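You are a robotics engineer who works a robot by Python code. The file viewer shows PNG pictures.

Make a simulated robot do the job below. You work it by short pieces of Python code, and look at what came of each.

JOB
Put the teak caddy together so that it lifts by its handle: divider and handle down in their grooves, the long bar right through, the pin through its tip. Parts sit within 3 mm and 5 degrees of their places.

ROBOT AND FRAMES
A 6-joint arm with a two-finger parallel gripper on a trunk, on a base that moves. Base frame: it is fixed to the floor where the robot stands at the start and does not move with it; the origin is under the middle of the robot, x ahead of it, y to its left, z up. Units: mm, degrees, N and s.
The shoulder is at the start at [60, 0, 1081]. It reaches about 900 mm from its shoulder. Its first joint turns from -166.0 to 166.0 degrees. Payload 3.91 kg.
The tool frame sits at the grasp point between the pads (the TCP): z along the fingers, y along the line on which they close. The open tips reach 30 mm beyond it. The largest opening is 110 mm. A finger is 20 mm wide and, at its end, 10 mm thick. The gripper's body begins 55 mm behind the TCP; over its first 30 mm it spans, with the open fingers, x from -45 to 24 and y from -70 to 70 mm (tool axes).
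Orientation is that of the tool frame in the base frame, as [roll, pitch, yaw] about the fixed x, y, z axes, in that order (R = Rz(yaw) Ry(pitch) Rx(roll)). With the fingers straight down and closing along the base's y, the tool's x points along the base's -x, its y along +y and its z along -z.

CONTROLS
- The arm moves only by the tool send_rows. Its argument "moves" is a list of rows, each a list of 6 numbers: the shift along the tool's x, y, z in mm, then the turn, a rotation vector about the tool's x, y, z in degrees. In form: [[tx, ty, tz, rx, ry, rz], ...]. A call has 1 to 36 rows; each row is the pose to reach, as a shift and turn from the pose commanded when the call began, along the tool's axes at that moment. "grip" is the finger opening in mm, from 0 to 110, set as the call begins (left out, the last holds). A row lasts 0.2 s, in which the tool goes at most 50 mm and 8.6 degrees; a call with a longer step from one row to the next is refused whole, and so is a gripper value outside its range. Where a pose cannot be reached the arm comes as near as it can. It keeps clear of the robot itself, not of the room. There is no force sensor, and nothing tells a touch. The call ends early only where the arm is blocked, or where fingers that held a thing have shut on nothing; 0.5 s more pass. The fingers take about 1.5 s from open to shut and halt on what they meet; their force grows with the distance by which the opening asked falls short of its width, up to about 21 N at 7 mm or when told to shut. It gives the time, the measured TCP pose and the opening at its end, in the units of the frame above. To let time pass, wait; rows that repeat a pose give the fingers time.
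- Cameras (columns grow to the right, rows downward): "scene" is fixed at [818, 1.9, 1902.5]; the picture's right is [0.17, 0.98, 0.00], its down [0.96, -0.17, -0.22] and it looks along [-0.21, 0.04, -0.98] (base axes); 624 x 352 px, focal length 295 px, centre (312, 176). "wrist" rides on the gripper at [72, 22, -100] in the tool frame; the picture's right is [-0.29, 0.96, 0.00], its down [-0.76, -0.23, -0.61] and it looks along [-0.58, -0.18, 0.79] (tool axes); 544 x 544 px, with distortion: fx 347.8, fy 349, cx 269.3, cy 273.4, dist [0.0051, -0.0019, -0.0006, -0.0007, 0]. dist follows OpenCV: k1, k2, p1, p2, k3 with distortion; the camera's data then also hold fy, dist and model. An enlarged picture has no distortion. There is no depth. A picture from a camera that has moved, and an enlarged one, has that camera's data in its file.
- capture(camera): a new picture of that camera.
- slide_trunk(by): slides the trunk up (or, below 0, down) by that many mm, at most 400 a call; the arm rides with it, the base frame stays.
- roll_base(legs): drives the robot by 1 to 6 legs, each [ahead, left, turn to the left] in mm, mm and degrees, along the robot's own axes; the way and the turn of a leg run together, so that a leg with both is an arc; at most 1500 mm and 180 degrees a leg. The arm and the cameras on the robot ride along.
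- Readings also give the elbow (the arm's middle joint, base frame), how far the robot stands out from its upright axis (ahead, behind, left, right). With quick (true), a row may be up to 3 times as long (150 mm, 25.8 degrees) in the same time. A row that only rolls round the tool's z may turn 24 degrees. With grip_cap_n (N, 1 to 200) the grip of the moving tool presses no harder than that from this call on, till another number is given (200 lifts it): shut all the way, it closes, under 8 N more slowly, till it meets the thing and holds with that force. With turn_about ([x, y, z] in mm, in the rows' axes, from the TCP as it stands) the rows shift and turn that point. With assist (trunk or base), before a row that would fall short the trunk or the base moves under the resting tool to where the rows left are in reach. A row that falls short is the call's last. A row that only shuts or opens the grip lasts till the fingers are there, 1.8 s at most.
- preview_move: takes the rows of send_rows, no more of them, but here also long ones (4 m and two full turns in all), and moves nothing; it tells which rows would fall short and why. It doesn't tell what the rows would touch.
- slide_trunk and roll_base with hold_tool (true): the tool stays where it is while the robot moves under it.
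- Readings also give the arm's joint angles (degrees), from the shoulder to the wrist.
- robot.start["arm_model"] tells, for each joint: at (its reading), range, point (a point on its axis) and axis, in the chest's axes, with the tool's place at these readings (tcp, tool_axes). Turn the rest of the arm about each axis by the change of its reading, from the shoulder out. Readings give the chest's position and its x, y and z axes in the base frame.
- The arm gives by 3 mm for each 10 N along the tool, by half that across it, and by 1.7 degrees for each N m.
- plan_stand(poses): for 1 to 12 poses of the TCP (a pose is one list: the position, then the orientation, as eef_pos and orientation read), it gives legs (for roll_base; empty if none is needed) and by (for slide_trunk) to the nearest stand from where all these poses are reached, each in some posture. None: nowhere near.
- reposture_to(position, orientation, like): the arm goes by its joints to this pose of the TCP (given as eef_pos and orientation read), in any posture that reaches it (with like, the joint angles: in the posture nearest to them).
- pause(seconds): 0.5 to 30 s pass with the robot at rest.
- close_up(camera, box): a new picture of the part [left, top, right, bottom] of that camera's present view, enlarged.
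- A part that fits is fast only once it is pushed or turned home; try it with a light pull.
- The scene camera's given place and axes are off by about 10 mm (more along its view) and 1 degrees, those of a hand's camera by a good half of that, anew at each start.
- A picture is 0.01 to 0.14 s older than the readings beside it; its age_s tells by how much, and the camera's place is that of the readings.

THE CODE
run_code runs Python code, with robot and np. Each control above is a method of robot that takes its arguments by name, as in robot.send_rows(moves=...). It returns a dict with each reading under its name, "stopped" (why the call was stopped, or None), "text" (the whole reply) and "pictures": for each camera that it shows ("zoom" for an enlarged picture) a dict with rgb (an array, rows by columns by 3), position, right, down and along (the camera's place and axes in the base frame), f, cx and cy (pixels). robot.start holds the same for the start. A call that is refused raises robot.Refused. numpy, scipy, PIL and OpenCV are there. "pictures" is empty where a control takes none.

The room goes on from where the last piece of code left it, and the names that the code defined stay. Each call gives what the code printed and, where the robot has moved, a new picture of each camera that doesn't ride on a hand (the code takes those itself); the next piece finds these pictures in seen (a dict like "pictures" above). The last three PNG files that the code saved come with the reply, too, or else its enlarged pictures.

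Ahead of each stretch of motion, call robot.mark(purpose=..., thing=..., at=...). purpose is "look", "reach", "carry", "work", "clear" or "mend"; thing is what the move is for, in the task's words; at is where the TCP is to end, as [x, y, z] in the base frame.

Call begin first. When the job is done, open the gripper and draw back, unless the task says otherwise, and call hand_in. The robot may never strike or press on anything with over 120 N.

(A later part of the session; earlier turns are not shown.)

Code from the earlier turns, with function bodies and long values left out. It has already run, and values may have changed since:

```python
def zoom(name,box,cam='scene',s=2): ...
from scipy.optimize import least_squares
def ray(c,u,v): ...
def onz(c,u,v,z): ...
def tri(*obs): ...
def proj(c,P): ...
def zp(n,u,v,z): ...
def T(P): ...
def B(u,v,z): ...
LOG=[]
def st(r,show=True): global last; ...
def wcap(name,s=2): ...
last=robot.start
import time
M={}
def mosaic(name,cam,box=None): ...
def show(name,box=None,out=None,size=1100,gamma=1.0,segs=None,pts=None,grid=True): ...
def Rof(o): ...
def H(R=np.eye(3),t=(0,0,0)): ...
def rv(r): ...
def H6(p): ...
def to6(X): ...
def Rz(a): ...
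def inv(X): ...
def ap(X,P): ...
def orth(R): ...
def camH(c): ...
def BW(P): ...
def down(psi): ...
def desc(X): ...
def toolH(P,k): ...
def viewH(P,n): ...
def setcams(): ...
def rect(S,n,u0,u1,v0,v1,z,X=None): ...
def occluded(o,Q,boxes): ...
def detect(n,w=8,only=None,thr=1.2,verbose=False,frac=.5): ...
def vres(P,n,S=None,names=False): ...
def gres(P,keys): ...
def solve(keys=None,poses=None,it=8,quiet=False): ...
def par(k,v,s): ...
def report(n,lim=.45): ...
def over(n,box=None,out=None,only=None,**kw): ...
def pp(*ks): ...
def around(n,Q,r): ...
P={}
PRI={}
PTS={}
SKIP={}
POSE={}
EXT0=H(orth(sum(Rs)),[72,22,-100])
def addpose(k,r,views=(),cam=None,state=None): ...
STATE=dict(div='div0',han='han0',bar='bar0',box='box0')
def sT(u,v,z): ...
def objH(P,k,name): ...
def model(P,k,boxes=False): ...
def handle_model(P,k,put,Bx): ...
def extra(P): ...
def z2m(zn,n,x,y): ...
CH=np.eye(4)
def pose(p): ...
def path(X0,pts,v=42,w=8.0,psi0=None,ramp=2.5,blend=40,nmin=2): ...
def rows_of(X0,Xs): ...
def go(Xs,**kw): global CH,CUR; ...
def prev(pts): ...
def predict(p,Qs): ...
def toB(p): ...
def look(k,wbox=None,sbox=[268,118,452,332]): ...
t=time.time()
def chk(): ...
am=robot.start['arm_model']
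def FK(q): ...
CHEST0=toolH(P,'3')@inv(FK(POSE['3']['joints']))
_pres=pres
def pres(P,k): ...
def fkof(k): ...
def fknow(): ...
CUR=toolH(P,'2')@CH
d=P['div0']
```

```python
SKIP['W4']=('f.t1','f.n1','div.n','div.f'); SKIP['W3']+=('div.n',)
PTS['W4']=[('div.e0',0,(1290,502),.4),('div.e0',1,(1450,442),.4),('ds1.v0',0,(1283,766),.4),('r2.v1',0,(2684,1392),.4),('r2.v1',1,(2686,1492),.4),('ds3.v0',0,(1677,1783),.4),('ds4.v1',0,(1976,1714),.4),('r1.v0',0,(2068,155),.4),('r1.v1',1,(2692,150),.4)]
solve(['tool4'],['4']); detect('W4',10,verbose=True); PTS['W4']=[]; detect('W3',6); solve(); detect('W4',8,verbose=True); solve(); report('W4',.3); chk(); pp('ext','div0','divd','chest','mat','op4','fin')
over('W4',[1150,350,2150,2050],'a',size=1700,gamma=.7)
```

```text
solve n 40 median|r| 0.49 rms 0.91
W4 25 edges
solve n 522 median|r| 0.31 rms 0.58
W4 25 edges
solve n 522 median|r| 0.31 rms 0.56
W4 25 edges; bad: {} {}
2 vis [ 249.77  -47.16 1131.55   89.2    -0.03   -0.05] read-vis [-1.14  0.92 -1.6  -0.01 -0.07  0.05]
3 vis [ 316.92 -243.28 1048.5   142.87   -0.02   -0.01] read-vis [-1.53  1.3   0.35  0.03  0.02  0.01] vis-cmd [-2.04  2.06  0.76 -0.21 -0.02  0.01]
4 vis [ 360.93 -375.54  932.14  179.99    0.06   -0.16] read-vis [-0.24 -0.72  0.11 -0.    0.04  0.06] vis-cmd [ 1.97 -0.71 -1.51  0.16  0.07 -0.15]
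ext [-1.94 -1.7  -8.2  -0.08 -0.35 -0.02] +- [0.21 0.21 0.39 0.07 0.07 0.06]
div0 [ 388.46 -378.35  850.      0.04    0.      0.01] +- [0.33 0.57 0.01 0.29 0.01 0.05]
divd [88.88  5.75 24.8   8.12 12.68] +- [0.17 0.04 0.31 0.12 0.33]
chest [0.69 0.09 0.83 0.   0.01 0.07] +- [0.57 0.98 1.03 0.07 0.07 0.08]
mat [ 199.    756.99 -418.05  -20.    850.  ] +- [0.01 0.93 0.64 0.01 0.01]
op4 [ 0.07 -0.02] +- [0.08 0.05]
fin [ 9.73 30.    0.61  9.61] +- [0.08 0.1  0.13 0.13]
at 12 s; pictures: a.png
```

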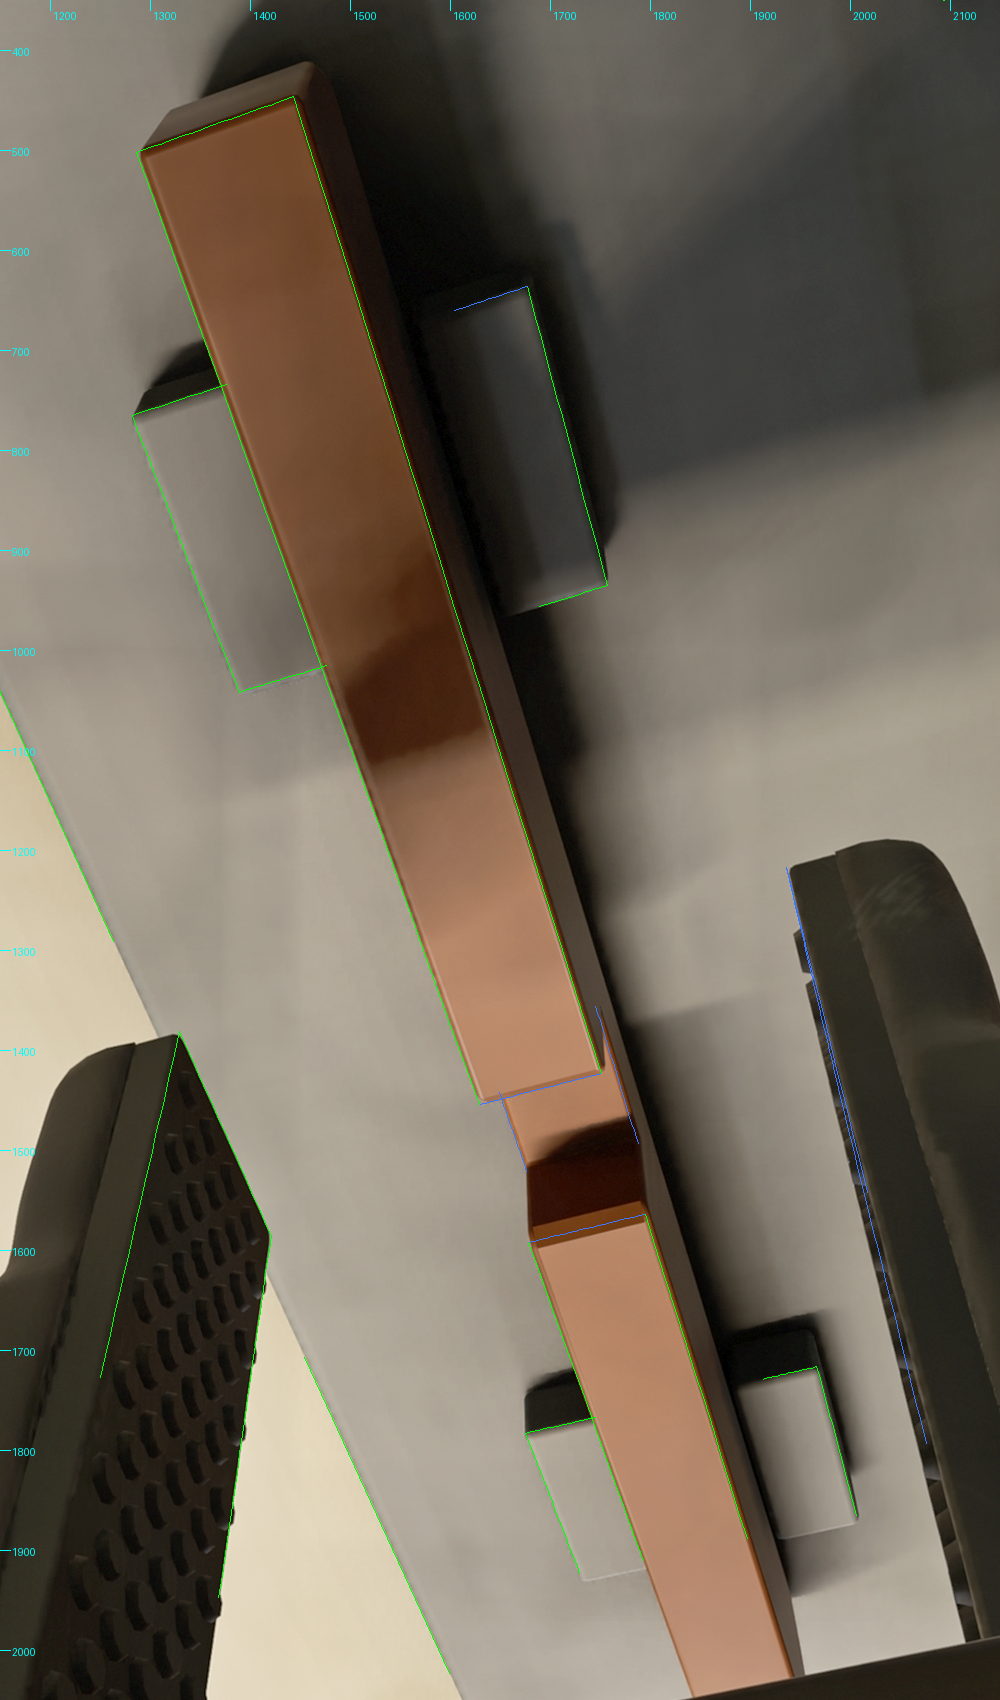

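```python
def mix(A,B_,t): return A@H6(to6(inv(A)@B_)*t)
CUR=mix(toolH(P,'2')@CH,toolH(P,'4'),.6); print(desc(CUR))
d=P['div0']; r=go(path(CUR,[[d[0]-27,d[1],884.5,180]],v=20,ramp=2.5))
print('fk',desc(fknow()))
def look2(k,wbox=None,sbox=False,skip=(),ws=(16,9,6)):
    look(k,wbox,sbox); SKIP['W'+k]=('f.t1','f.n1','div.n','div.f')+tuple(skip)
    for w in ws: detect('W'+k,w); solve(['tool'+k,'op'+k],[k],quiet=True)
    report('W'+k,.35); print(k,'vis',desc(toolH(P,k)),'aim',desc(CUR),'fk',desc(fknow()))
look2('5')
over('W5',size=1640,gamma=.7)
```

```text
[ 361.16 -376.    932.43 -179.98    0.05   -0.1 ]
5 rows; aim [ 361.46 -378.35  884.5   180.      0.      0.  ] read [ 359.76 -378.8   885.45  179.99   -0.     -0.1 ] {'stopped': None, 'clock': 13.2, 'opening': 44.4, 'joint angles': [10.9, 78.2, 0.0, 26.0, 0.2, 75.8, -101.8], "joints allow a turn about the tool's z of": [270.0, -70.0], 'trunk travel left (down, up)': [-521.0, 69.0]}
fk [ 361.3  -377.88  886.3   179.96    0.04   -0.24]
W5 17 edges; bad: {'ds1.u1': [0.42, 0.41]} {}
5 vis [ 360.84 -377.68  886.02  179.96    0.08   -0.16] aim [ 361.46 -378.35  884.5   180.      0.      0.  ] fk [ 361.3  -377.88  886.3   179.96    0.04   -0.24]
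at 13 s; pictures: scene, W5.png
```

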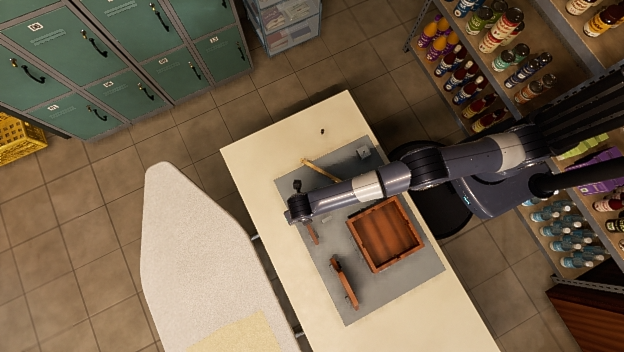

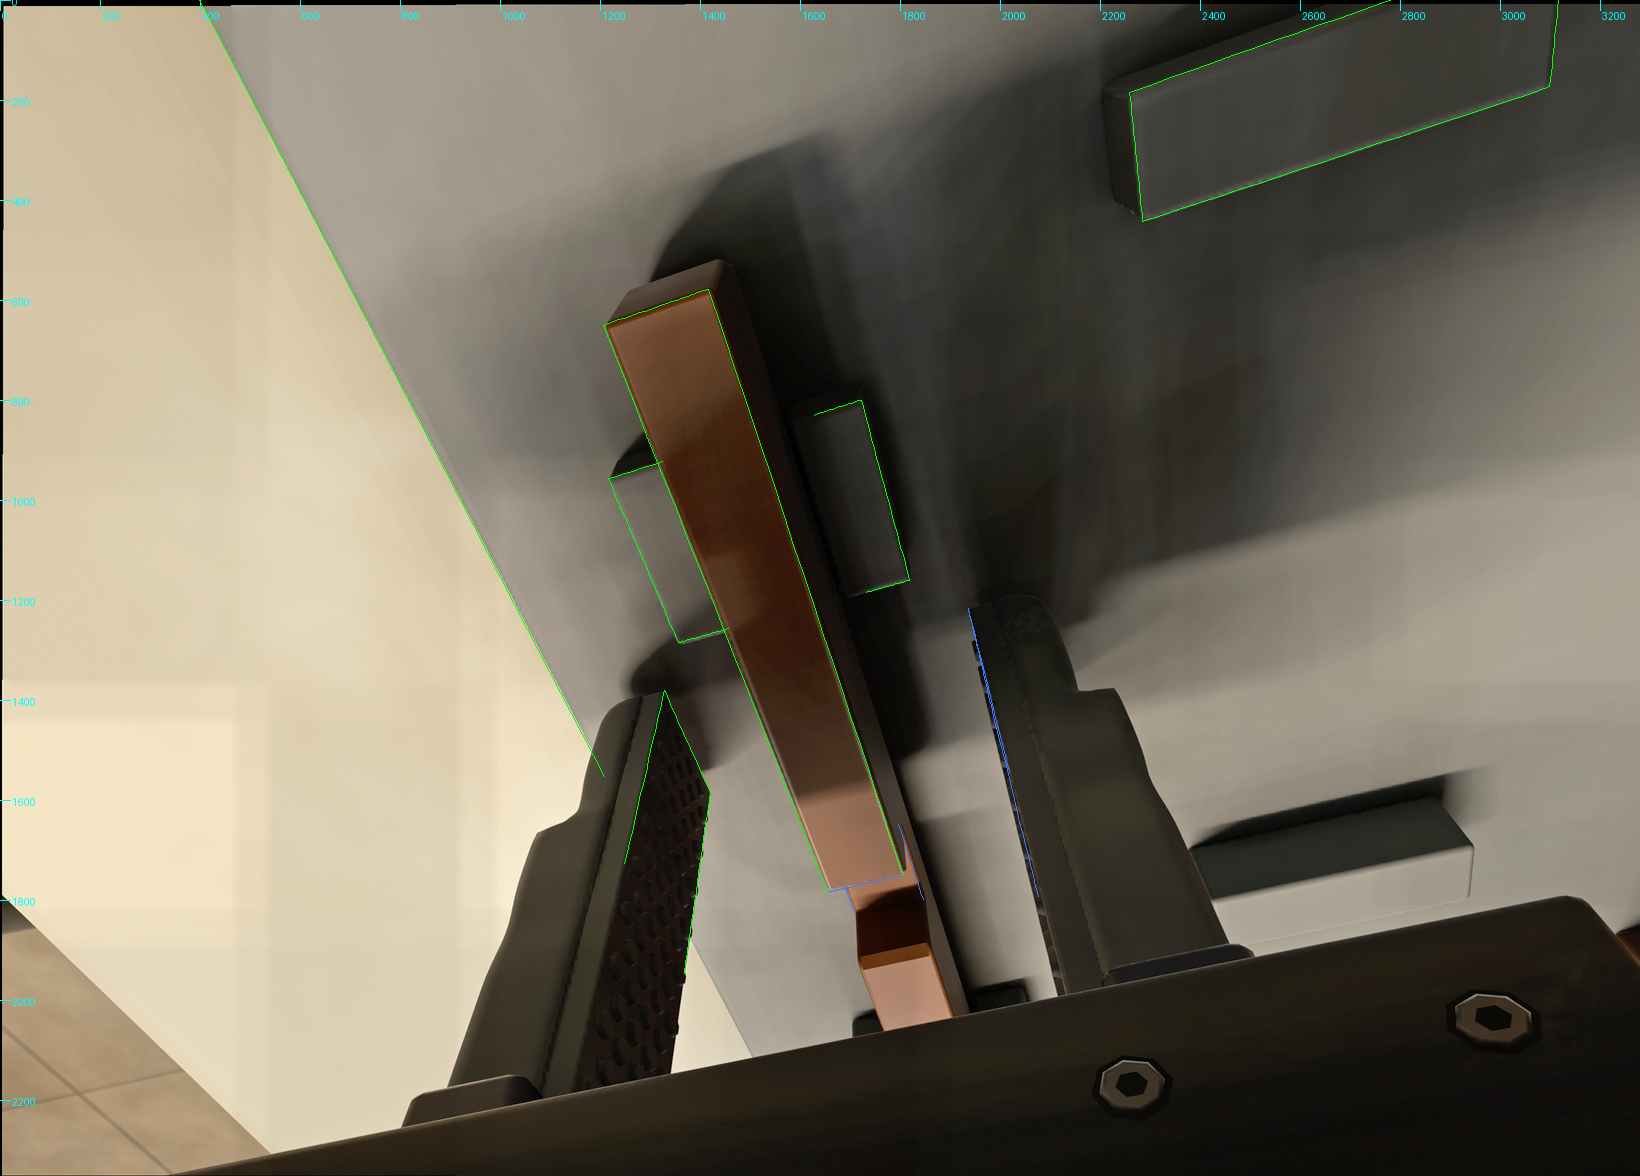

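```python
r=go([CUR],grip=0)
print('fk',desc(fknow()))
assert 7<r['opening']<14
solve(quiet=True); pp('box0','boxd','div0')
FL=H(np.diag([1.,-1,-1]))
g=to6(inv(toolH(P,'5')@FL)@H6(P['div0'])); print('in hand',g)
g[1]=0; g[3]=0; g[5]=180; par('indiv',[g[0],0,g[2],0,0,180],[3,3,3,3,3,3]); STATE['div']='indiv'
b=P['box0']; tu=b[0]+g[0]
robot.mark(purpose='carry',thing='divider',at=toB([tu,b[1],893]))
c=desc(CUR)
r=go(path(CUR,[[c[0],c[1],950,180],[tu-30,b[1]-40,972,180],[tu,b[1],951,180]],blend=[45,45],ramp=3))
print('fk',desc(fknow()))
look('6',sbox=[335,185,439,280]); POSE['6']['H0']=fknow(); setcams()
over('W6',size=1640,gamma=.7); over('S6',size=1248,gamma=.8)
```

```text
1 rows; aim [ 361.46 -378.35  884.5   180.      0.      0.  ] read [ 360.11 -378.7   885.05  179.99    0.1    -0.  ] {'stopped': None, 'clock': 14.2, 'opening': 11.5, 'joint angles': [10.9, 78.2, 0.0, 26.1, 0.2, 75.7, -101.7], "joints allow a turn about the tool's z of": [270.0, -70.0], 'trunk travel left (down, up)': [-521.0, 69.0]}
fk [ 361.34 -377.69  885.75  179.86    0.04   -0.24]
box0 [ 547.92 -159.07  850.     -0.      0.     -0.01] +- [0.48 0.23 0.01 0.01 0.01 0.04]
boxd [96.56 96.57 11.58 57.43  6.48  7.5   6.81  6.77] +- [0.15 0.14 0.06 0.42 0.05 1.   0.09 0.13]
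div0 [ 388.58 -378.63  850.      0.02    0.      0.01] +- [0.28 0.5  0.01 0.29 0.01 0.05]
in hand [ -27.51    0.66  -36.08    0.26    0.09 -179.95]
11 rows; aim [ 520.41 -159.07  951.    180.      0.      0.  ] read [ 421.92 -294.48  958.22  179.99   -0.1     0.3 ] {'stopped': 'stopped in row 6: the held thing left the tool; the commanded pose is now the measured one', 'clock': 15.7, 'opening': 0.0, 'joint angles': [6.5, 55.4, 0.0, 59.2, -0.2, 65.2, -97.3], "joints allow a turn about the tool's z of": [270.0, -70.0], 'trunk travel left (down, up)': [-521.0, 69.0], 'stopped in row 6': 'the held thing left the tool; the commanded pose is now the measured one'}
fk [ 422.36 -294.96  958.32  180.     -0.09    0.18]
at 16 s; pictures: scene, W6.png, S6.png
```

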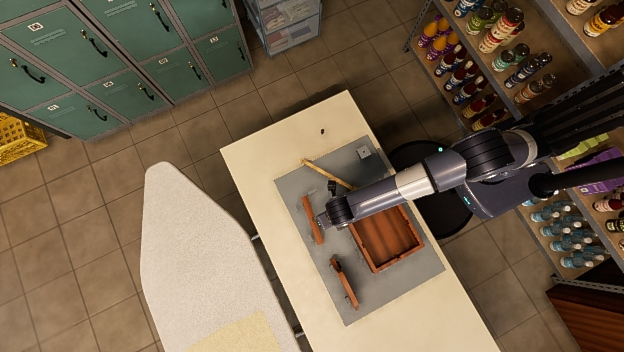

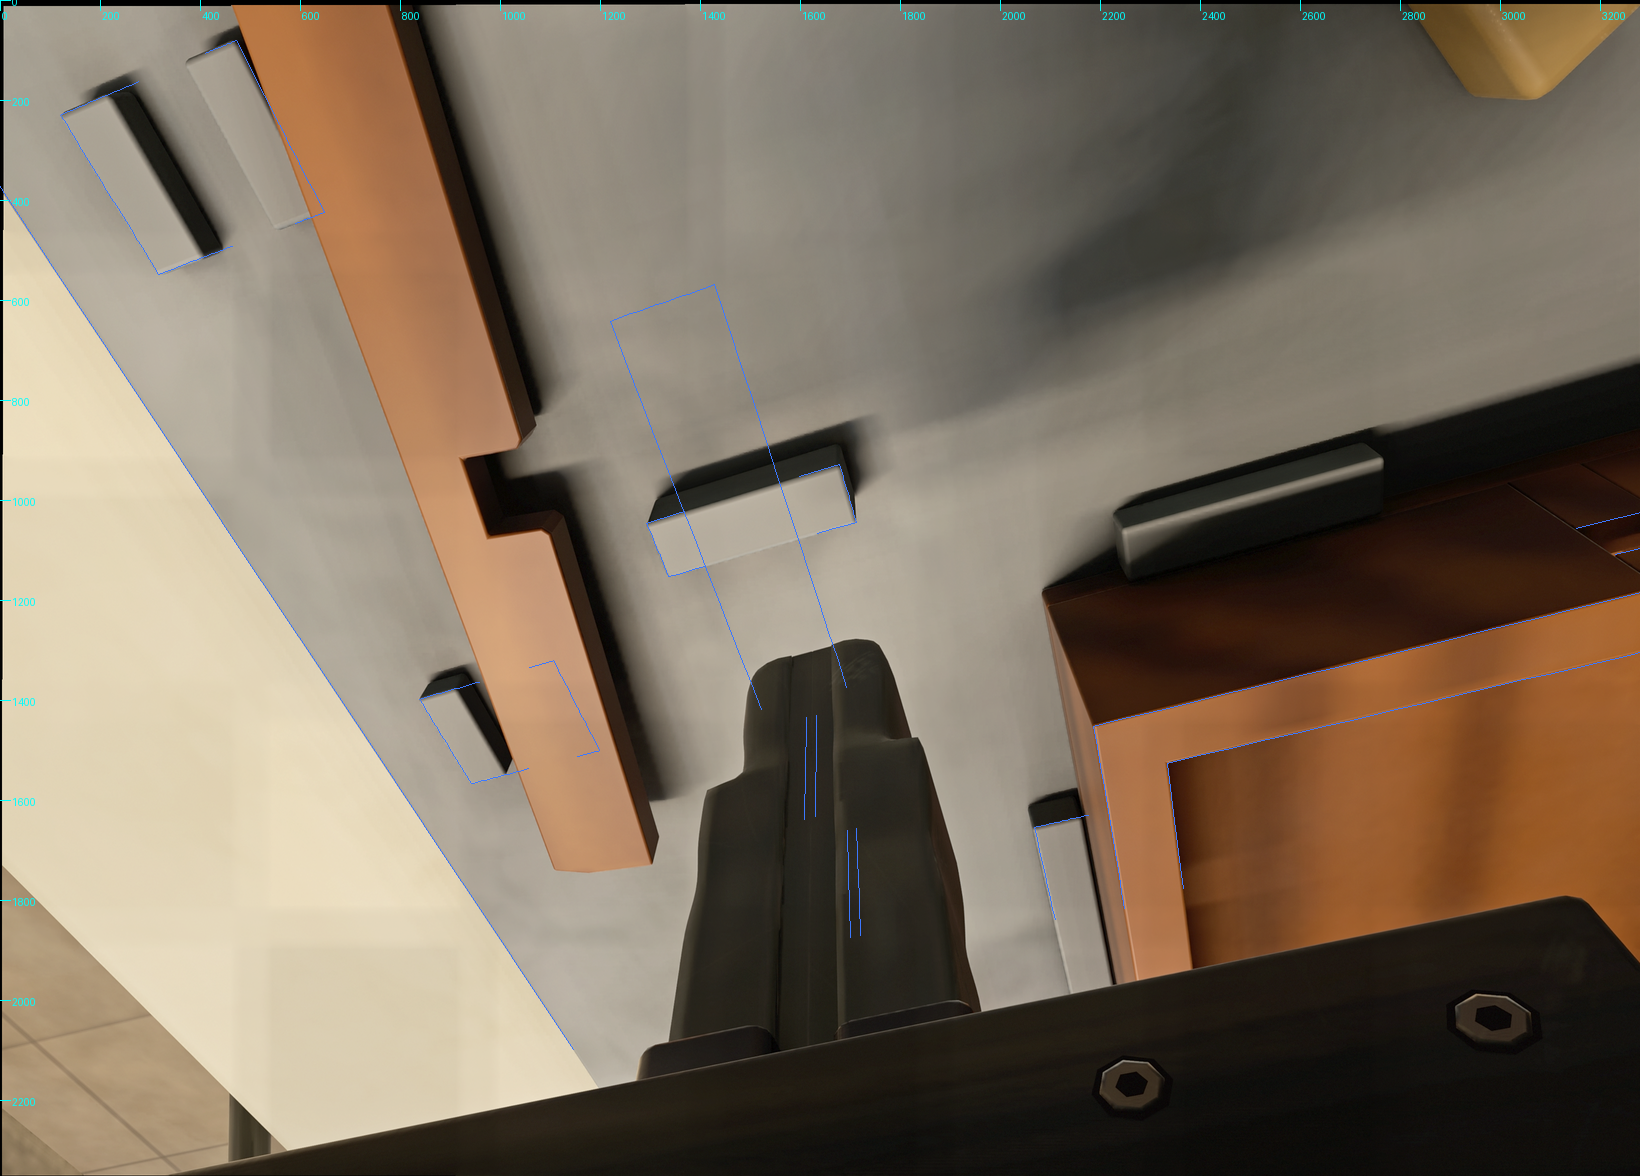

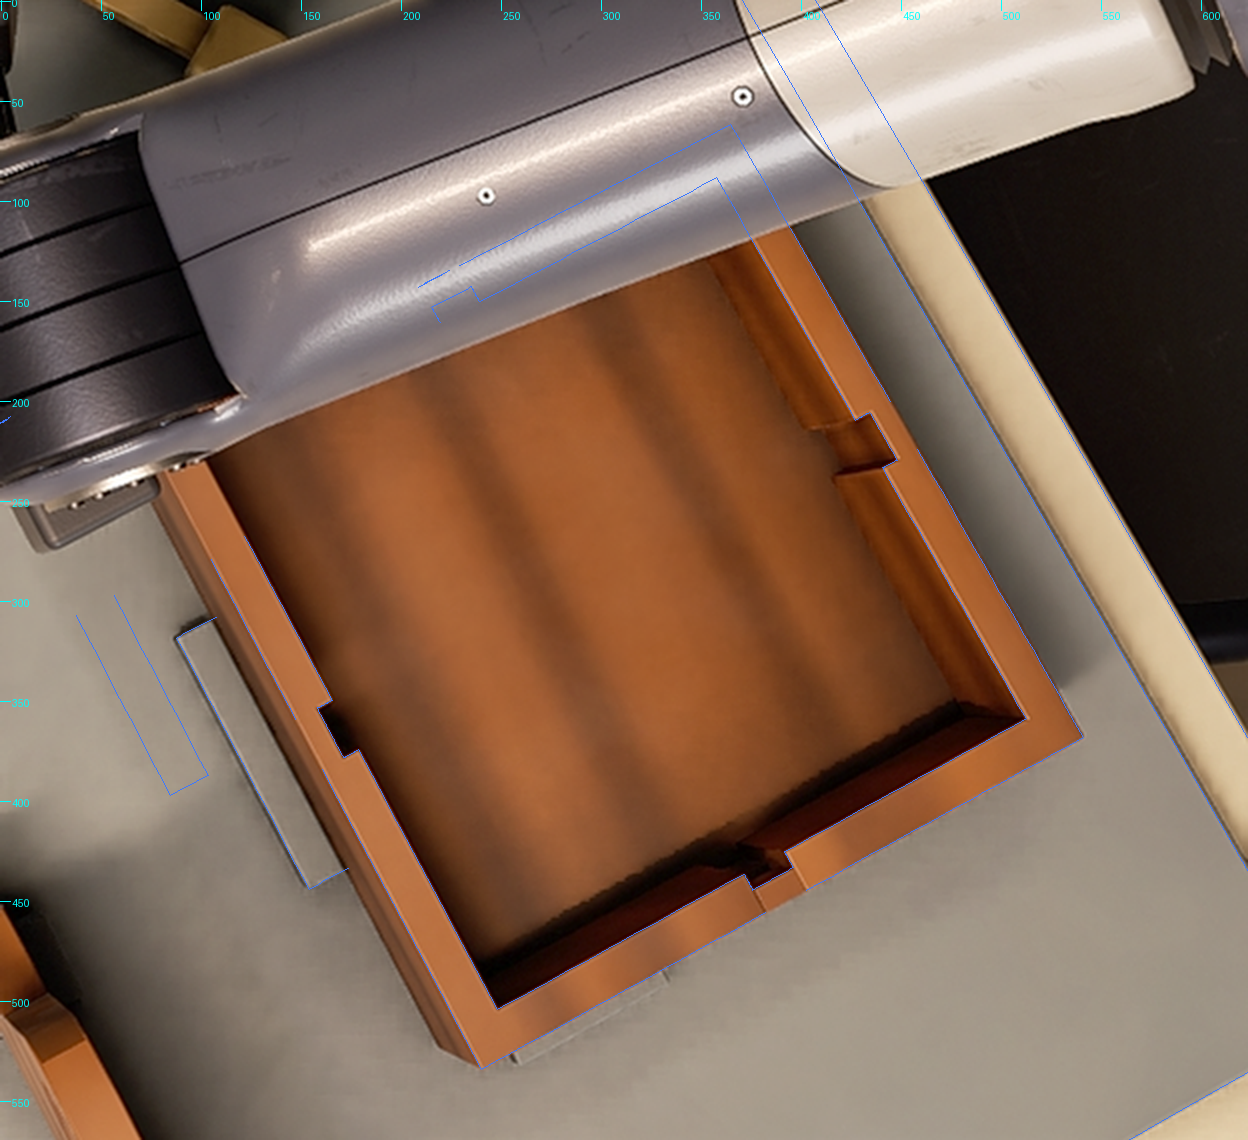

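```python
mosaic('S6','scene'); M['S6']['pose']='6'; setcams()
show('S6',[0,40,700,900],'a',size=1290,gamma=.8); show('W6',[780,780,1380,1800],'b',size=1530,gamma=.6); show('W6',[80,0,900,620],'c',size=1230,gamma=.6)
for l in LOG[-3:]: print(l['clock'],l['opening'],l['eef_pos'])
```

```text
13.2 44.4 [726.0, -8.7, 866.6]
14.2 11.5 [726.3, -8.5, 866.2]
15.7 0.0 [759.1, 90.5, 939.2]
at 16 s; pictures: a.png, b.png, c.png
```

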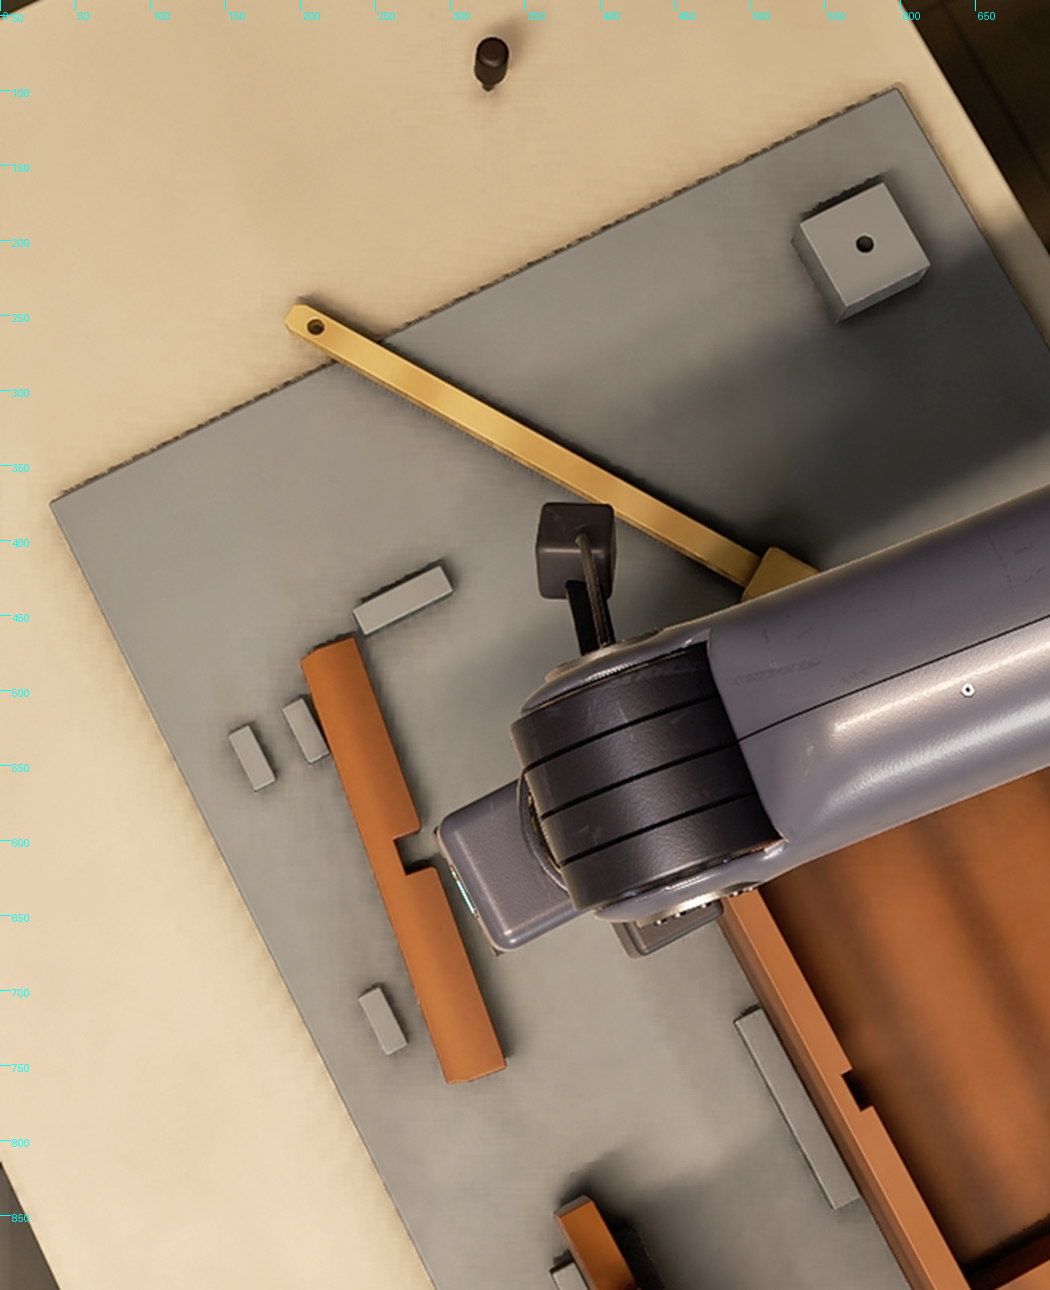

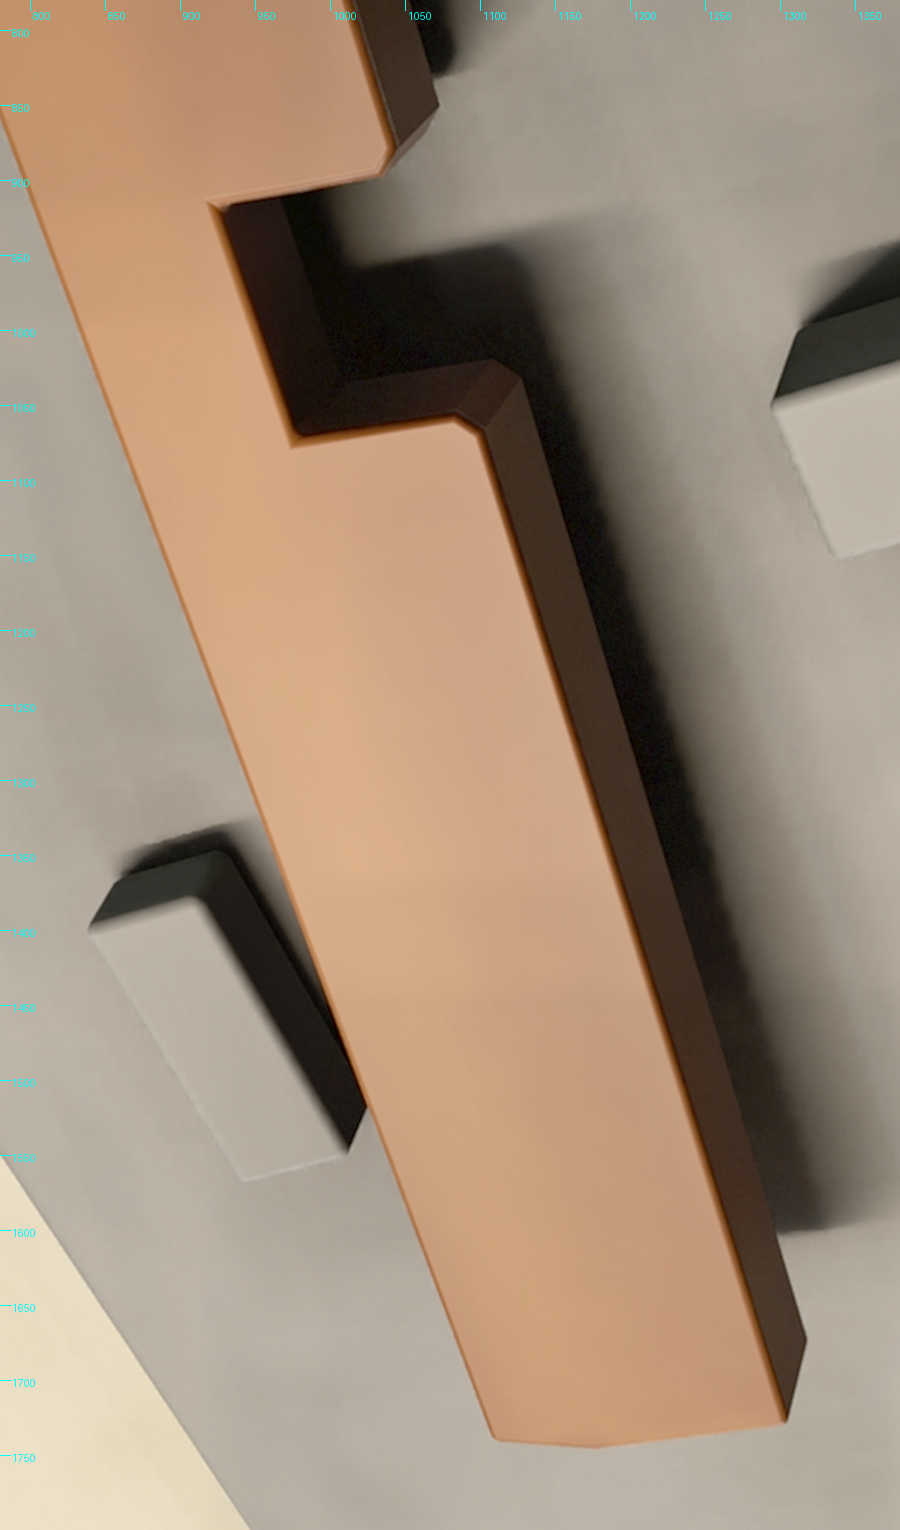

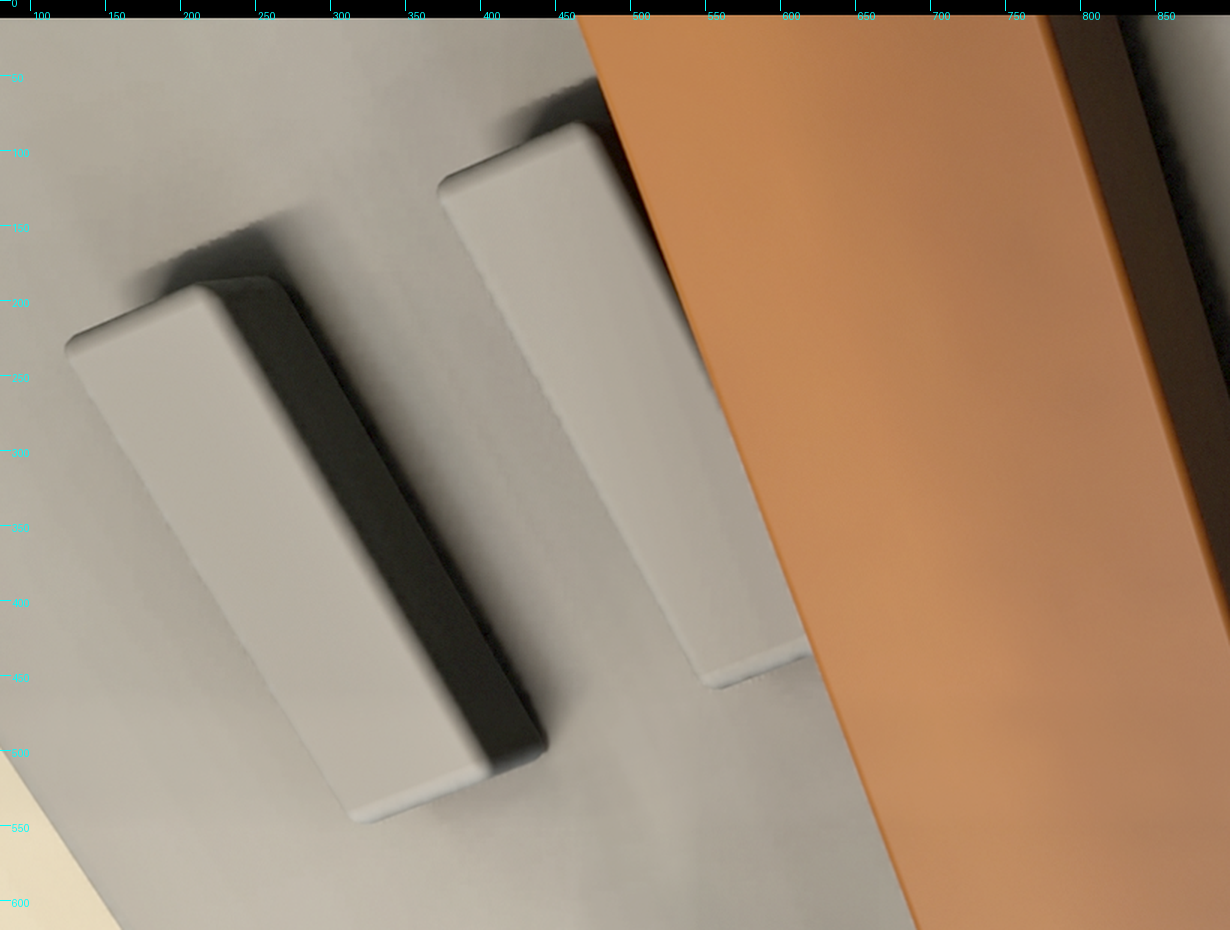

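```python
par('div1',[390,-370,861,0,0,0],[10,10,10,20,20,20]); P['div1'][3:]=to6(H(Rz(-7)@rv([0,-3,0])@rv([-90,0,0])))[3:]; PRI['div1']=(P['div1'].copy(),PRI['div1'][1])
STATE['div']='div1'; POSE['6']['state']['div']='div1'
par('divx',[8,2,7.3],[3,1,1]); par('slot',[-387,-370],3)
_model=model
def model(P,k,boxes=False):
    S,Bx=_model(P,k,True); X=objH(P,k,'div'); L,t,h,n,nf=P['divd']; tl,tw,nn=P['divx']; E={}
    for s,sn in((-1,'0'),(1,'1')):
        E['div.b'+sn]=[[-L+tw,s*t,0],[L-tw,s*t,0]]
        for q,qn in((-1,'a'),(1,'b')):
            E['div.v'+sn+qn]=[[s*L,q*t,h],[s*L,q*t,tl]]; E['div.w'+sn+qn]=[[s*L,q*t,tl],[s*(L-tw),q*t,0]]; E['div.m'+sn+qn]=[[s*nn,q*t,nf],[s*nn,q*t,h-2]]
    for n_,v in zip(E,ap(X,np.array(list(E.values()),float))): S[n_]=v
    for n_,j in(('ds1',0),('ds3',0),('ds2',1),('ds4',1)): p=P[n_]; S['slot.'+n_]=np.array([[p[0],P['slot'][j],p[4]],[p[1],P['slot'][j],p[4]]])
    return (S,Bx) if boxes else S
for n_ in('ds1','ds3'): P[n_][3]=-388; PRI[n_][0][3]=-388
for n_ in('ds2','ds4'): P[n_][2]=-369; PRI[n_][0][2]=-369
bb=lambda x,y:(780+x/1.5-.5,780+y/1.5-.5); aa=lambda x,y:(x/1.5-.5,40+y/1.5-.5); cc=lambda x,y:(80+x/1.5-.5,y/1.5-.5)
PTS['W6']=[('div.e1',0,bb(787,1424),.3),('div.e1',1,bb(807,1338),.3),('div.w1a',0,bb(598,1448),.3),('div.w1a',1,bb(494,1441),.3),('div.m1a',0,bb(297,440),.3),('div.m0a',0,bb(217,208),.3),('slot.ds1',0,cc(212,283),.3),('slot.ds3',0,bb(199,895),.3),('slot.ds3',1,bb(350,1154),.3),('slot.ds2',0,cc(433,182),.3),('slot.ds2',1,cc(706,693),.3)]
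PTS['S6']=[('div.e1',0,aa(507,1066),.5),('div.w1a',1,aa(447,1083),.5),('div.e0',0,aa(354,637),.5),('div.w0a',1,aa(301,660),.5)]
SKIP['W6']=('f.','div.n','ds4','slot.ds4','ds2.v1'); SKIP['S6']=('div.n','r2','box.ou0','box.iu0','box.gu0','box.bu0','ds4','slot.ds4')+tuple('div.'+a+b+'b' for a in 'svwm' for b in '01')+('div.b1','div.e')
detect('W6',9,only=('box','mat','r2','ds1','ds3','st1','hole')); solve(['tool6','div1','divx','slot'],['6'])
detect('W6',6,verbose=True); detect('S6',2,verbose=True); PTS['W6']=[];PTS['S6']=[]; solve(); report('W6',.3); report('S6')
pp('div1','divd','divx','slot','ds1','ds2','ds3','ds4','r1','r2','mat','ext','hole','boxd'); chk()
X=H6(P['div1']); L,t,h=P['divd'][:3]
print(X[:3,:3]); print(ap(X,[[s*L,y*t,z] for s in(-1,0,1) for y in(-1,1) for z in(0,h)]))
over('W6',size=1640,gamma=.7)
```

```text
solve n 99 median|r| 0.37 rms 0.78
W6 34 edges
S6 53 edges
solve n 787 median|r| 0.34 rms 0.6
W6 34 edges; bad: {} {}
S6 53 edges; bad: {'div.b0': [-0.45, -0.56]} {}
div1 [ 392.   -368.41  862.61  -88.38    3.4    -8.54] +- [0.27 0.47 0.32 0.46 0.16 0.11]
divd [89.01  5.76 24.16  8.13 11.95] +- [0.13 0.03 0.17 0.12 0.19]
divx [9.53 1.98 7.59] +- [0.98 0.19 0.07]
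slot [-385.72 -371.22] +- [0.47 0.45]
ds1 [ 318.8   343.34 -395.23 -388.    858.46] +- [0.19 0.22 0.48 5.   0.21]
ds2 [ 318.81  343.46 -369.   -361.82  858.46] +- [0.19 0.22 5.   0.43 0.21]
ds3 [ 433.55  458.17 -395.2  -388.    858.45] +- [0.32 0.35 0.48 5.   0.21]
ds4 [ 433.48  458.16 -369.   -361.72  858.44] +- [0.32 0.35 5.   0.44 0.21]
r1 [ 296.69  308.41 -328.5  -288.92  864.6 ] +- [0.16 0.17 0.39 0.34 0.22]
r2 [ 408.37  420.12 -328.26 -288.88  864.6 ] +- [0.29 0.3  0.4  0.35 0.22]
mat [ 199.    757.27 -418.25  -20.    850.  ] +- [0.01 0.74 0.51 0.01 0.01]
ext [-1.96 -1.78 -8.45 -0.12 -0.33 -0.02] +- [0.18 0.18 0.35 0.05 0.06 0.06]
hole [32.55 44.01] +- [0.34 0.34]
boxd [96.63 96.62 11.63 56.84  6.48  7.51  6.84  6.77] +- [0.14 0.13 0.05 0.31 0.05 0.17 0.08 0.09]
2 vis [ 249.72  -47.11 1131.1    89.22   -0.03   -0.03] read-vis [-1.32  1.06 -1.47 -0.02 -0.07  0.03]
3 vis [ 316.91 -243.36 1048.05  142.88   -0.04    0.01] read-vis [-1.72  1.59  0.47  0.02  0.04 -0.01] vis-cmd [-2.02  1.91  0.81 -0.21 -0.04  0.02]
4 vis [ 361.03 -375.9   931.75 -179.99    0.06   -0.16] read-vis [-0.51 -0.15  0.18 -0.01  0.04  0.06] vis-cmd [ 2.08 -0.96 -1.48  0.16  0.08 -0.17]
5 vis [ 360.94 -378.06  885.58  179.97    0.07   -0.16] read-vis [-1.35 -0.53 -0.46  0.03 -0.07  0.06] vis-cmd [-0.42  0.17  1.76 -0.03  0.06 -0.11]
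6 vis [ 422.38 -294.94  957.92 -179.99   -0.07    0.21] read-vis [-0.66  0.47 -0.2  -0.   -0.03  0.09] vis-cmd [ -97.44 -135.99    5.12    0.04   -0.14    0.38]
[[ 0.99  0.06  0.13]
 [-0.13  0.02  0.99]
 [ 0.06 -1.    0.03]]
[[ 303.58 -356.66  863.43]
 [ 306.77 -332.73  864.13]
 [ 304.26 -356.41  851.94]
 [ 307.45 -332.48  852.64]
 [ 391.67 -368.54  868.36]
 [ 394.85 -344.6   869.06]
 [ 392.34 -368.29  856.87]
 [ 395.53 -344.36  857.57]
 [ 479.75 -380.41  873.28]
 [ 482.93 -356.48  873.99]
 [ 480.42 -380.17  861.79]
 [ 483.61 -356.23  862.5 ]]
at 16 s; pictures: W6.png
```

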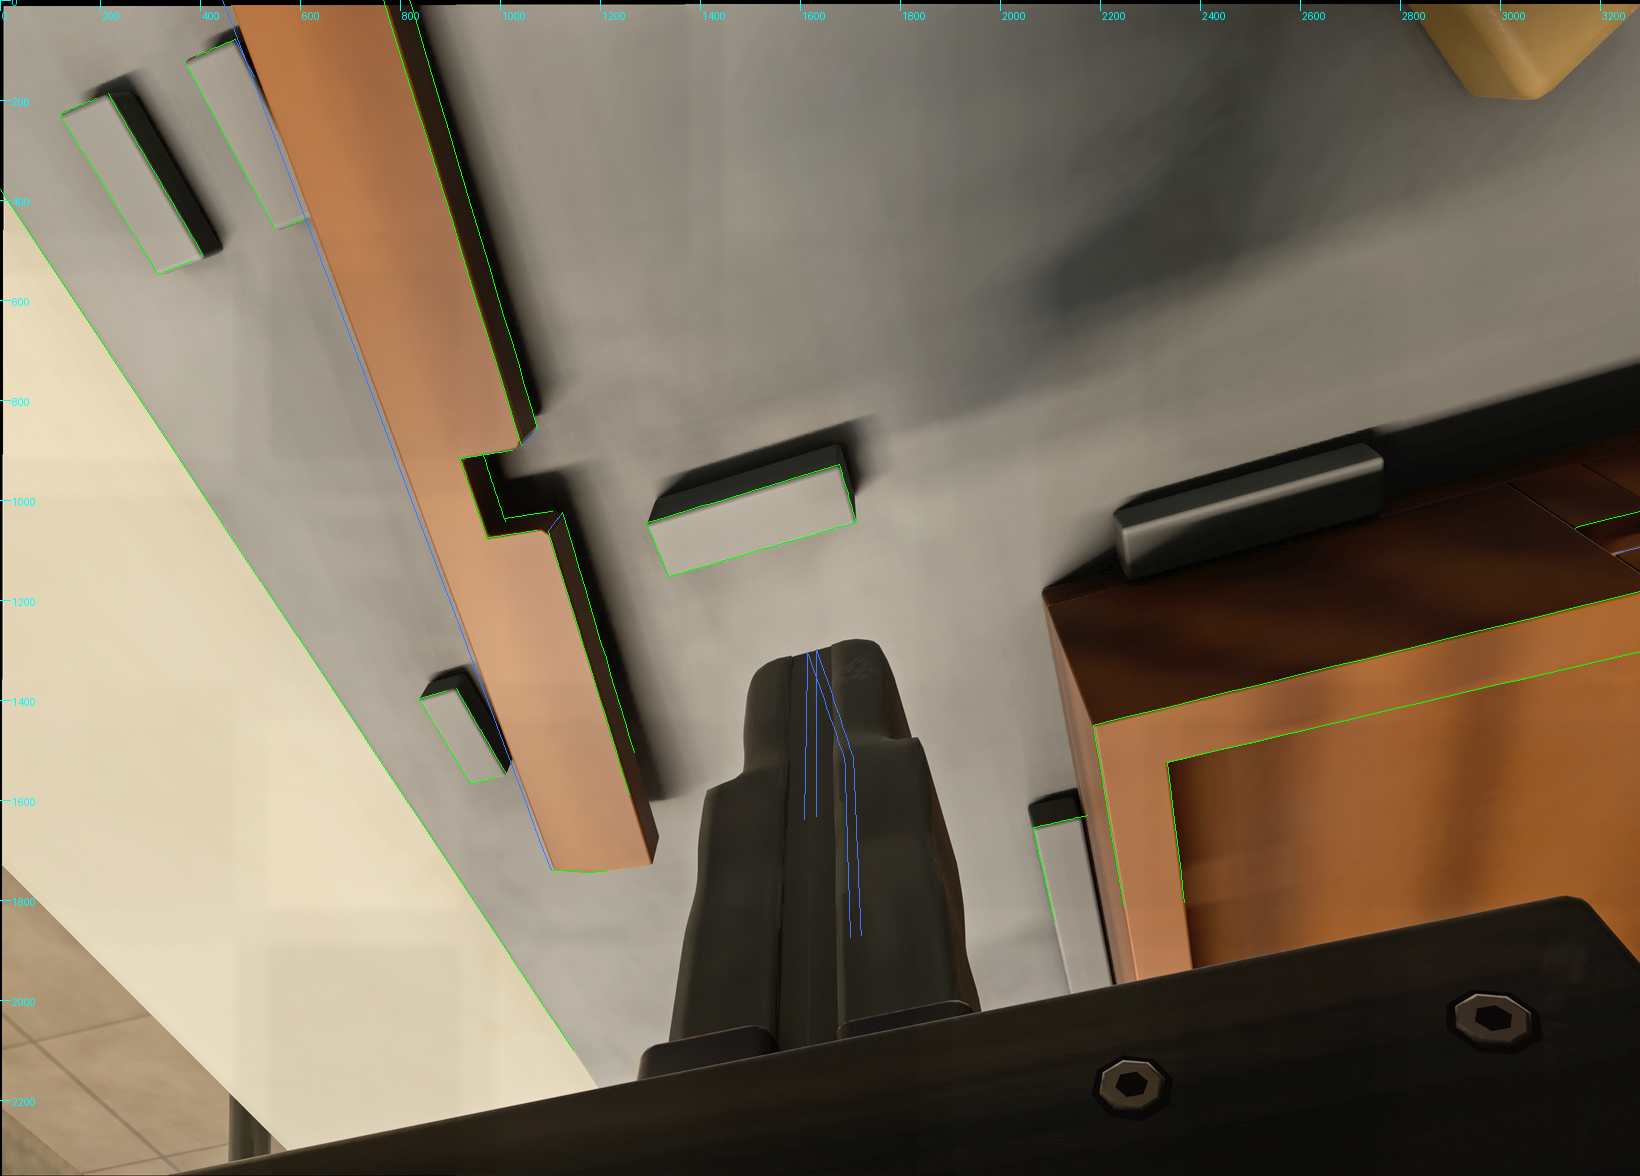

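```python
for k in('div0','box0','han0'): PRI[k][0][2]=850.6; P[k][2]=850.6
PRI['div0'][1][2]=.3
detect('W6',12,only=('div.b0',)); solve(); pp('div1','div0','divd','hold','boxd','hole','tab')
def desc(X):
    R=X[:3,:3]; z=R[:,2]; ax=np.cross([0,0,-1.],z); s=np.linalg.norm(ax); t=ax/max(s,1e-12)*np.degrees(np.arctan2(s,-z[2]))
    R0=rv(t).T@R; return np.r_[X[:3,3],np.degrees(np.arctan2(R0[1,0],R0[0,0])),t[:2]]
def IKpath(Xs,q=None):
    q=np.array(q if q is not None else last['joint angles'],float); C=CHEST0@H6(P['chest'])@H(t=[0,0,69-last['trunk travel left (down, up)'][1]]); out=[]; idx=[0,1,3,4,5,6]
    for X in Xs:
        def f(x):
            qq=q.copy(); qq[idx]=x; return to6(inv(X)@C@FK(qq))*[1,1,1,3,3,3]
        s=least_squares(f,q[idx],method='lm'); q[idx]=s.x; out.append(np.r_[q,np.sqrt(2*s.cost)])
    return np.array(out)
X=H6(P['div1']); L,t,h=P['divd'][:3]
def widthgrip(off,over_=9.5):   # tool pose in the divider's axes: z along +y, x along -x
    return H(np.array([[-1,0,0],[0,0,1],[0,1,0.]]),[off,-t+over_-30,h/2])
for off in(-24,24):
    G=widthgrip(off); Xg=X@G; print('grip',desc(Xg),np.linalg.det(G[:3,:3]))
    ho=P['hold']; th=80; cu=(ho[1]+12.5-abs(off)) if off<0 else (ho[0]-12.5+off)
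    R=rv([90-th,0,0])@Rz(180); Xd=H(R,np.array([cu,-77,ho[4]+.5])-R@np.array([0,t,0])); Xp=Xd@G; p=desc(Xp); print('place',p)
    g=desc(Xg)
    Xs=path(Xg,[[g[0],g[1],960,g[3],0,0],[p[0]+30,-200,965,40,-35,0],[p[0],p[1],p[2]+30,0,-th,0],list(p)],psi0=172)
    print(len(Xs)); print(IKpath(Xs,[8,75,0,30,0,75,-90]).round(0))
    print(robot.preview_move(moves=rows_of(toolH(P,'6'),Xs[::2]+[Xs[-1]]))['text'])
```

```text
solve n 789 median|r| 0.33 rms 0.59
div1 [ 392.18 -367.84  862.54  -88.13    3.23   -8.63] +- [0.27 0.45 0.29 0.46 0.14 0.1 ]
div0 [ 388.61 -378.78  851.08   -0.11    0.      0.01] +- [0.27 0.47 0.2  0.26 0.01 0.05]
divd [89.05  5.75 23.48  8.13 11.22] +- [0.13 0.03 0.11 0.12 0.13]
hold [238.7  278.48 -94.06 -54.36 876.31] +- [0.16 0.18 0.16 0.13 0.32]
boxd [96.63 96.61 11.63 56.53  6.48  7.5   6.84  6.78] +- [0.14 0.13 0.05 0.31 0.05 0.17 0.08 0.09]
hole [32.24 43.7 ] +- [0.34 0.34]
tab [ -3.52   4.02 839.75] +- [1.18 0.42 1.84]
grip [ 368.34 -353.69  887.73  172.42    1.47   -3.55] 1.0
place [290.98 -47.53 893.92  -0.   -80.     0.  ]
28
[[ 11.  73.   0.  35.   3.  74. -96.   0.]
 [ 11.  69.   0.  37.   1.  75. -94.   0.]
 [ 11.  64.   0.  43.   1.  71. -87.   0.]
 [ 12.  61.   0.  48.   1.  67. -80.   0.]
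 [ 12.  59.   0.  53.   2.  62. -73.   0.]
 [ 13.  56.   0.  57.   2.  58. -66.   0.]
 [ 14.  54.   0.  62.   3.  54. -60.   0.]
 [ 14.  52.   0.  66.   4.  50. -54.   0.]
 [ 15.  50.   0.  70.   5.  46. -48.   0.]
 [ 16.  49.   0.  73.   7.  43. -42.   0.]
 [ 17.  47.   0.  77.   9.  39. -36.   0.]
 [ 18.  46.   0.  80.  11.  35. -32.   0.]
 [ 18.  44.   0.  83.  14.  32. -27.   0.]
 [ 19.  43.   0.  86.  17.  29. -24.   0.]
 [ 20.  42.   0.  89.  22.  26. -22.   0.]
 [ 22.  41.   0.  92.  29.  23. -21.   0.]
 [ 23.  40.   0.  96.  38.  20. -24.   0.]
 [ 24.  39.   0.  99.  53.  17. -32.   0.]
 [ 26.  38.   0. 103.  74.  17. -48.   0.]
 [ 28.  38.   0. 107.  98.  19. -67.   0.]
 [ 32.  38.   0. 112. 117.  26. -83.   0.]
 [ 36.  41.   0. 117. 127.  36. -92.   0.]
 [ 40.  44.   0. 120. 131.  47. -95.   0.]
 [ 45.  48.   0. 123. 131.  59. -97.   0.]
 [ 50.  54.   0. 124. 129.  69. -97.   0.]
 [ 55.  61.   0. 124. 125.  79. -97.   0.]
 [ 58.  67.   0. 122. 122.  85. -98.   0.]
 [ 58.  70.   0. 121. 122.  86. -99.   0.]]
would fall short: row 15 (row 15: joint 4 at its end (1 is at the shoulder); short by 3.0 mm and 67.0 degrees; another posture of the arm reaches the last pose; with assist the robot looks for a place from which the rows are in reach)
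grip [ 415.84 -360.06  890.52  172.42    1.47   -3.55] 1.0
place [226.2  -47.53 893.92  -0.   -80.     0.  ]
28
[[  7.  72.   0.  36.   3.  74. -91.   0.]
 [  7.  68.   0.  38.   1.  74. -90.   0.]
 [  8.  64.   0.  43.   1.  71. -83.   0.]
 [  9.  61.   0.  48.   1.  67. -76.   0.]
 [ 10.  58.   0.  53.   1.  62. -70.   0.]
 [ 11.  56.   0.  58.   2.  58. -64.   0.]
 [ 12.  54.   0.  62.   3.  54. -58.   0.]
 [ 13.  52.   0.  65.   4.  50. -52.   0.]
 [ 15.  51.   0.  69.   5.  47. -47.   0.]
 [ 16.  49.   0.  72.   7.  43. -42.   0.]
 [ 18.  48.   0.  75.   9.  40. -38.   0.]
 [ 19.  47.   0.  78.  12.  36. -34.   0.]
 [ 21.  45.   0.  81.  15.  33. -31.   0.]
 [ 23.  44.   0.  84.  19.  31. -28.   0.]
 [ 25.  43.   0.  86.  24.  28. -27.   0.]
 [ 27.  43.   0.  88.  30.  26. -26.   0.]
 [ 29.  42.   0.  90.  37.  25. -27.   0.]
 [ 31.  41.   0.  93.  48.  23. -32.   0.]
 [ 33.  41.   0.  96.  63.  22. -42.   0.]
 [ 36.  41.   0. 100.  81.  24. -56.   0.]
 [ 40.  42.   0. 105.  99.  29. -71.   0.]
 [ 44.  43.   0. 109. 111.  37. -81.   0.]
 [ 48.  46.   0. 112. 117.  46. -86.   0.]
 [ 53.  50.   0. 114. 118.  56. -88.   0.]
 [ 57.  54.   0. 115. 118.  65. -88.   0.]
 [ 62.  60.   0. 115. 116.  74. -88.   0.]
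 [ 65.  66.   0. 113. 114.  79. -89.   0.]
 [ 65.  68.   0. 112. 114.  80. -90.   0.]]
would fall short: row 15 (row 15: joint 4 at its end (1 is at the shoulder); short by 3.0 mm and 82.0 degrees; another posture of the arm reaches the last pose; with assist the robot looks for a place from which the rows are in reach)
at 16 s; pictures: scene
```

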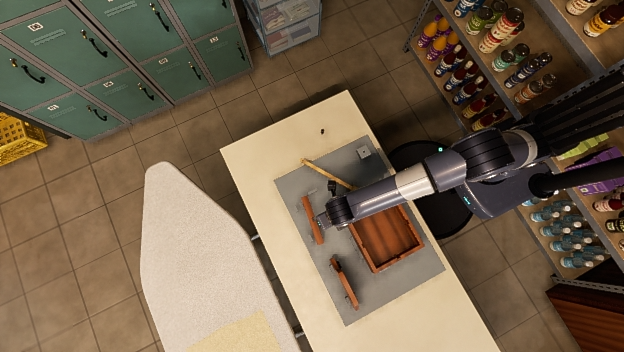

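```python
def rows_of(X0,Xs):
    out=[]; pr=np.zeros(3)
    for X in Xs:
        r=to6(inv(X0)@X); a=np.linalg.norm(r[3:])
        if a>1e-6:
            alt=r[3:]*(a-360)/a
            if np.linalg.norm(alt-pr)<np.linalg.norm(r[3:]-pr): r[3:]=alt
        pr=r[3:].copy(); out.append(np.round(r,3).tolist())
    return out
print(robot.preview_move(moves=rows_of(toolH(P,'6'),Xs[::2]+[Xs[-1]]))['text'])
CUR=toolH(P,'6'); CH=np.eye(4); POSE['6']['chain']=CH.copy()
G=widthgrip(24); Xg=H6(P['div1'])@G; g=desc(Xg)
robot.mark(purpose='mend',thing='divider',at=toB(g))
r=go(path(CUR,[list(desc(Xg@H(t=[0,0,-20])))],v=35,ramp=3),grip=33)
look2('7',skip=('ds4','slot.ds4','ds2.v1'),ws=(24,12,7))
print(to6(inv(Xg)@toolH(P,'7')))
over('W7',size=1640,gamma=.7)
```

```text
every row is in reach
5 rows; aim [ 414.6  -360.58  910.47  172.42    1.47   -3.55] read [ 416.56 -362.21  911.21  172.45    1.47   -3.32] {'stopped': None, 'clock': 17.1, 'opening': 33.2, 'joint angles': [7.3, 71.9, 0.0, 34.8, 3.2, 75.2, -91.6], "joints allow a turn about the tool's z of": [260.0, -80.0], 'trunk travel left (down, up)': [-521.0, 69.0]}
W7 26 edges; bad: {'div.v1a': [0.37, 0.19]} {}
7 vis [ 416.66 -361.82  910.77  172.55    1.53   -3.41] aim [ 414.6  -360.58  910.47  172.42    1.47   -3.55] fk [ 416.44 -361.63  910.52  172.54    1.5    -3.34]
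[ -2.22  -0.95 -20.21  -0.04   0.15  -0.13]
at 17 s; pictures: scene, W7.png
```

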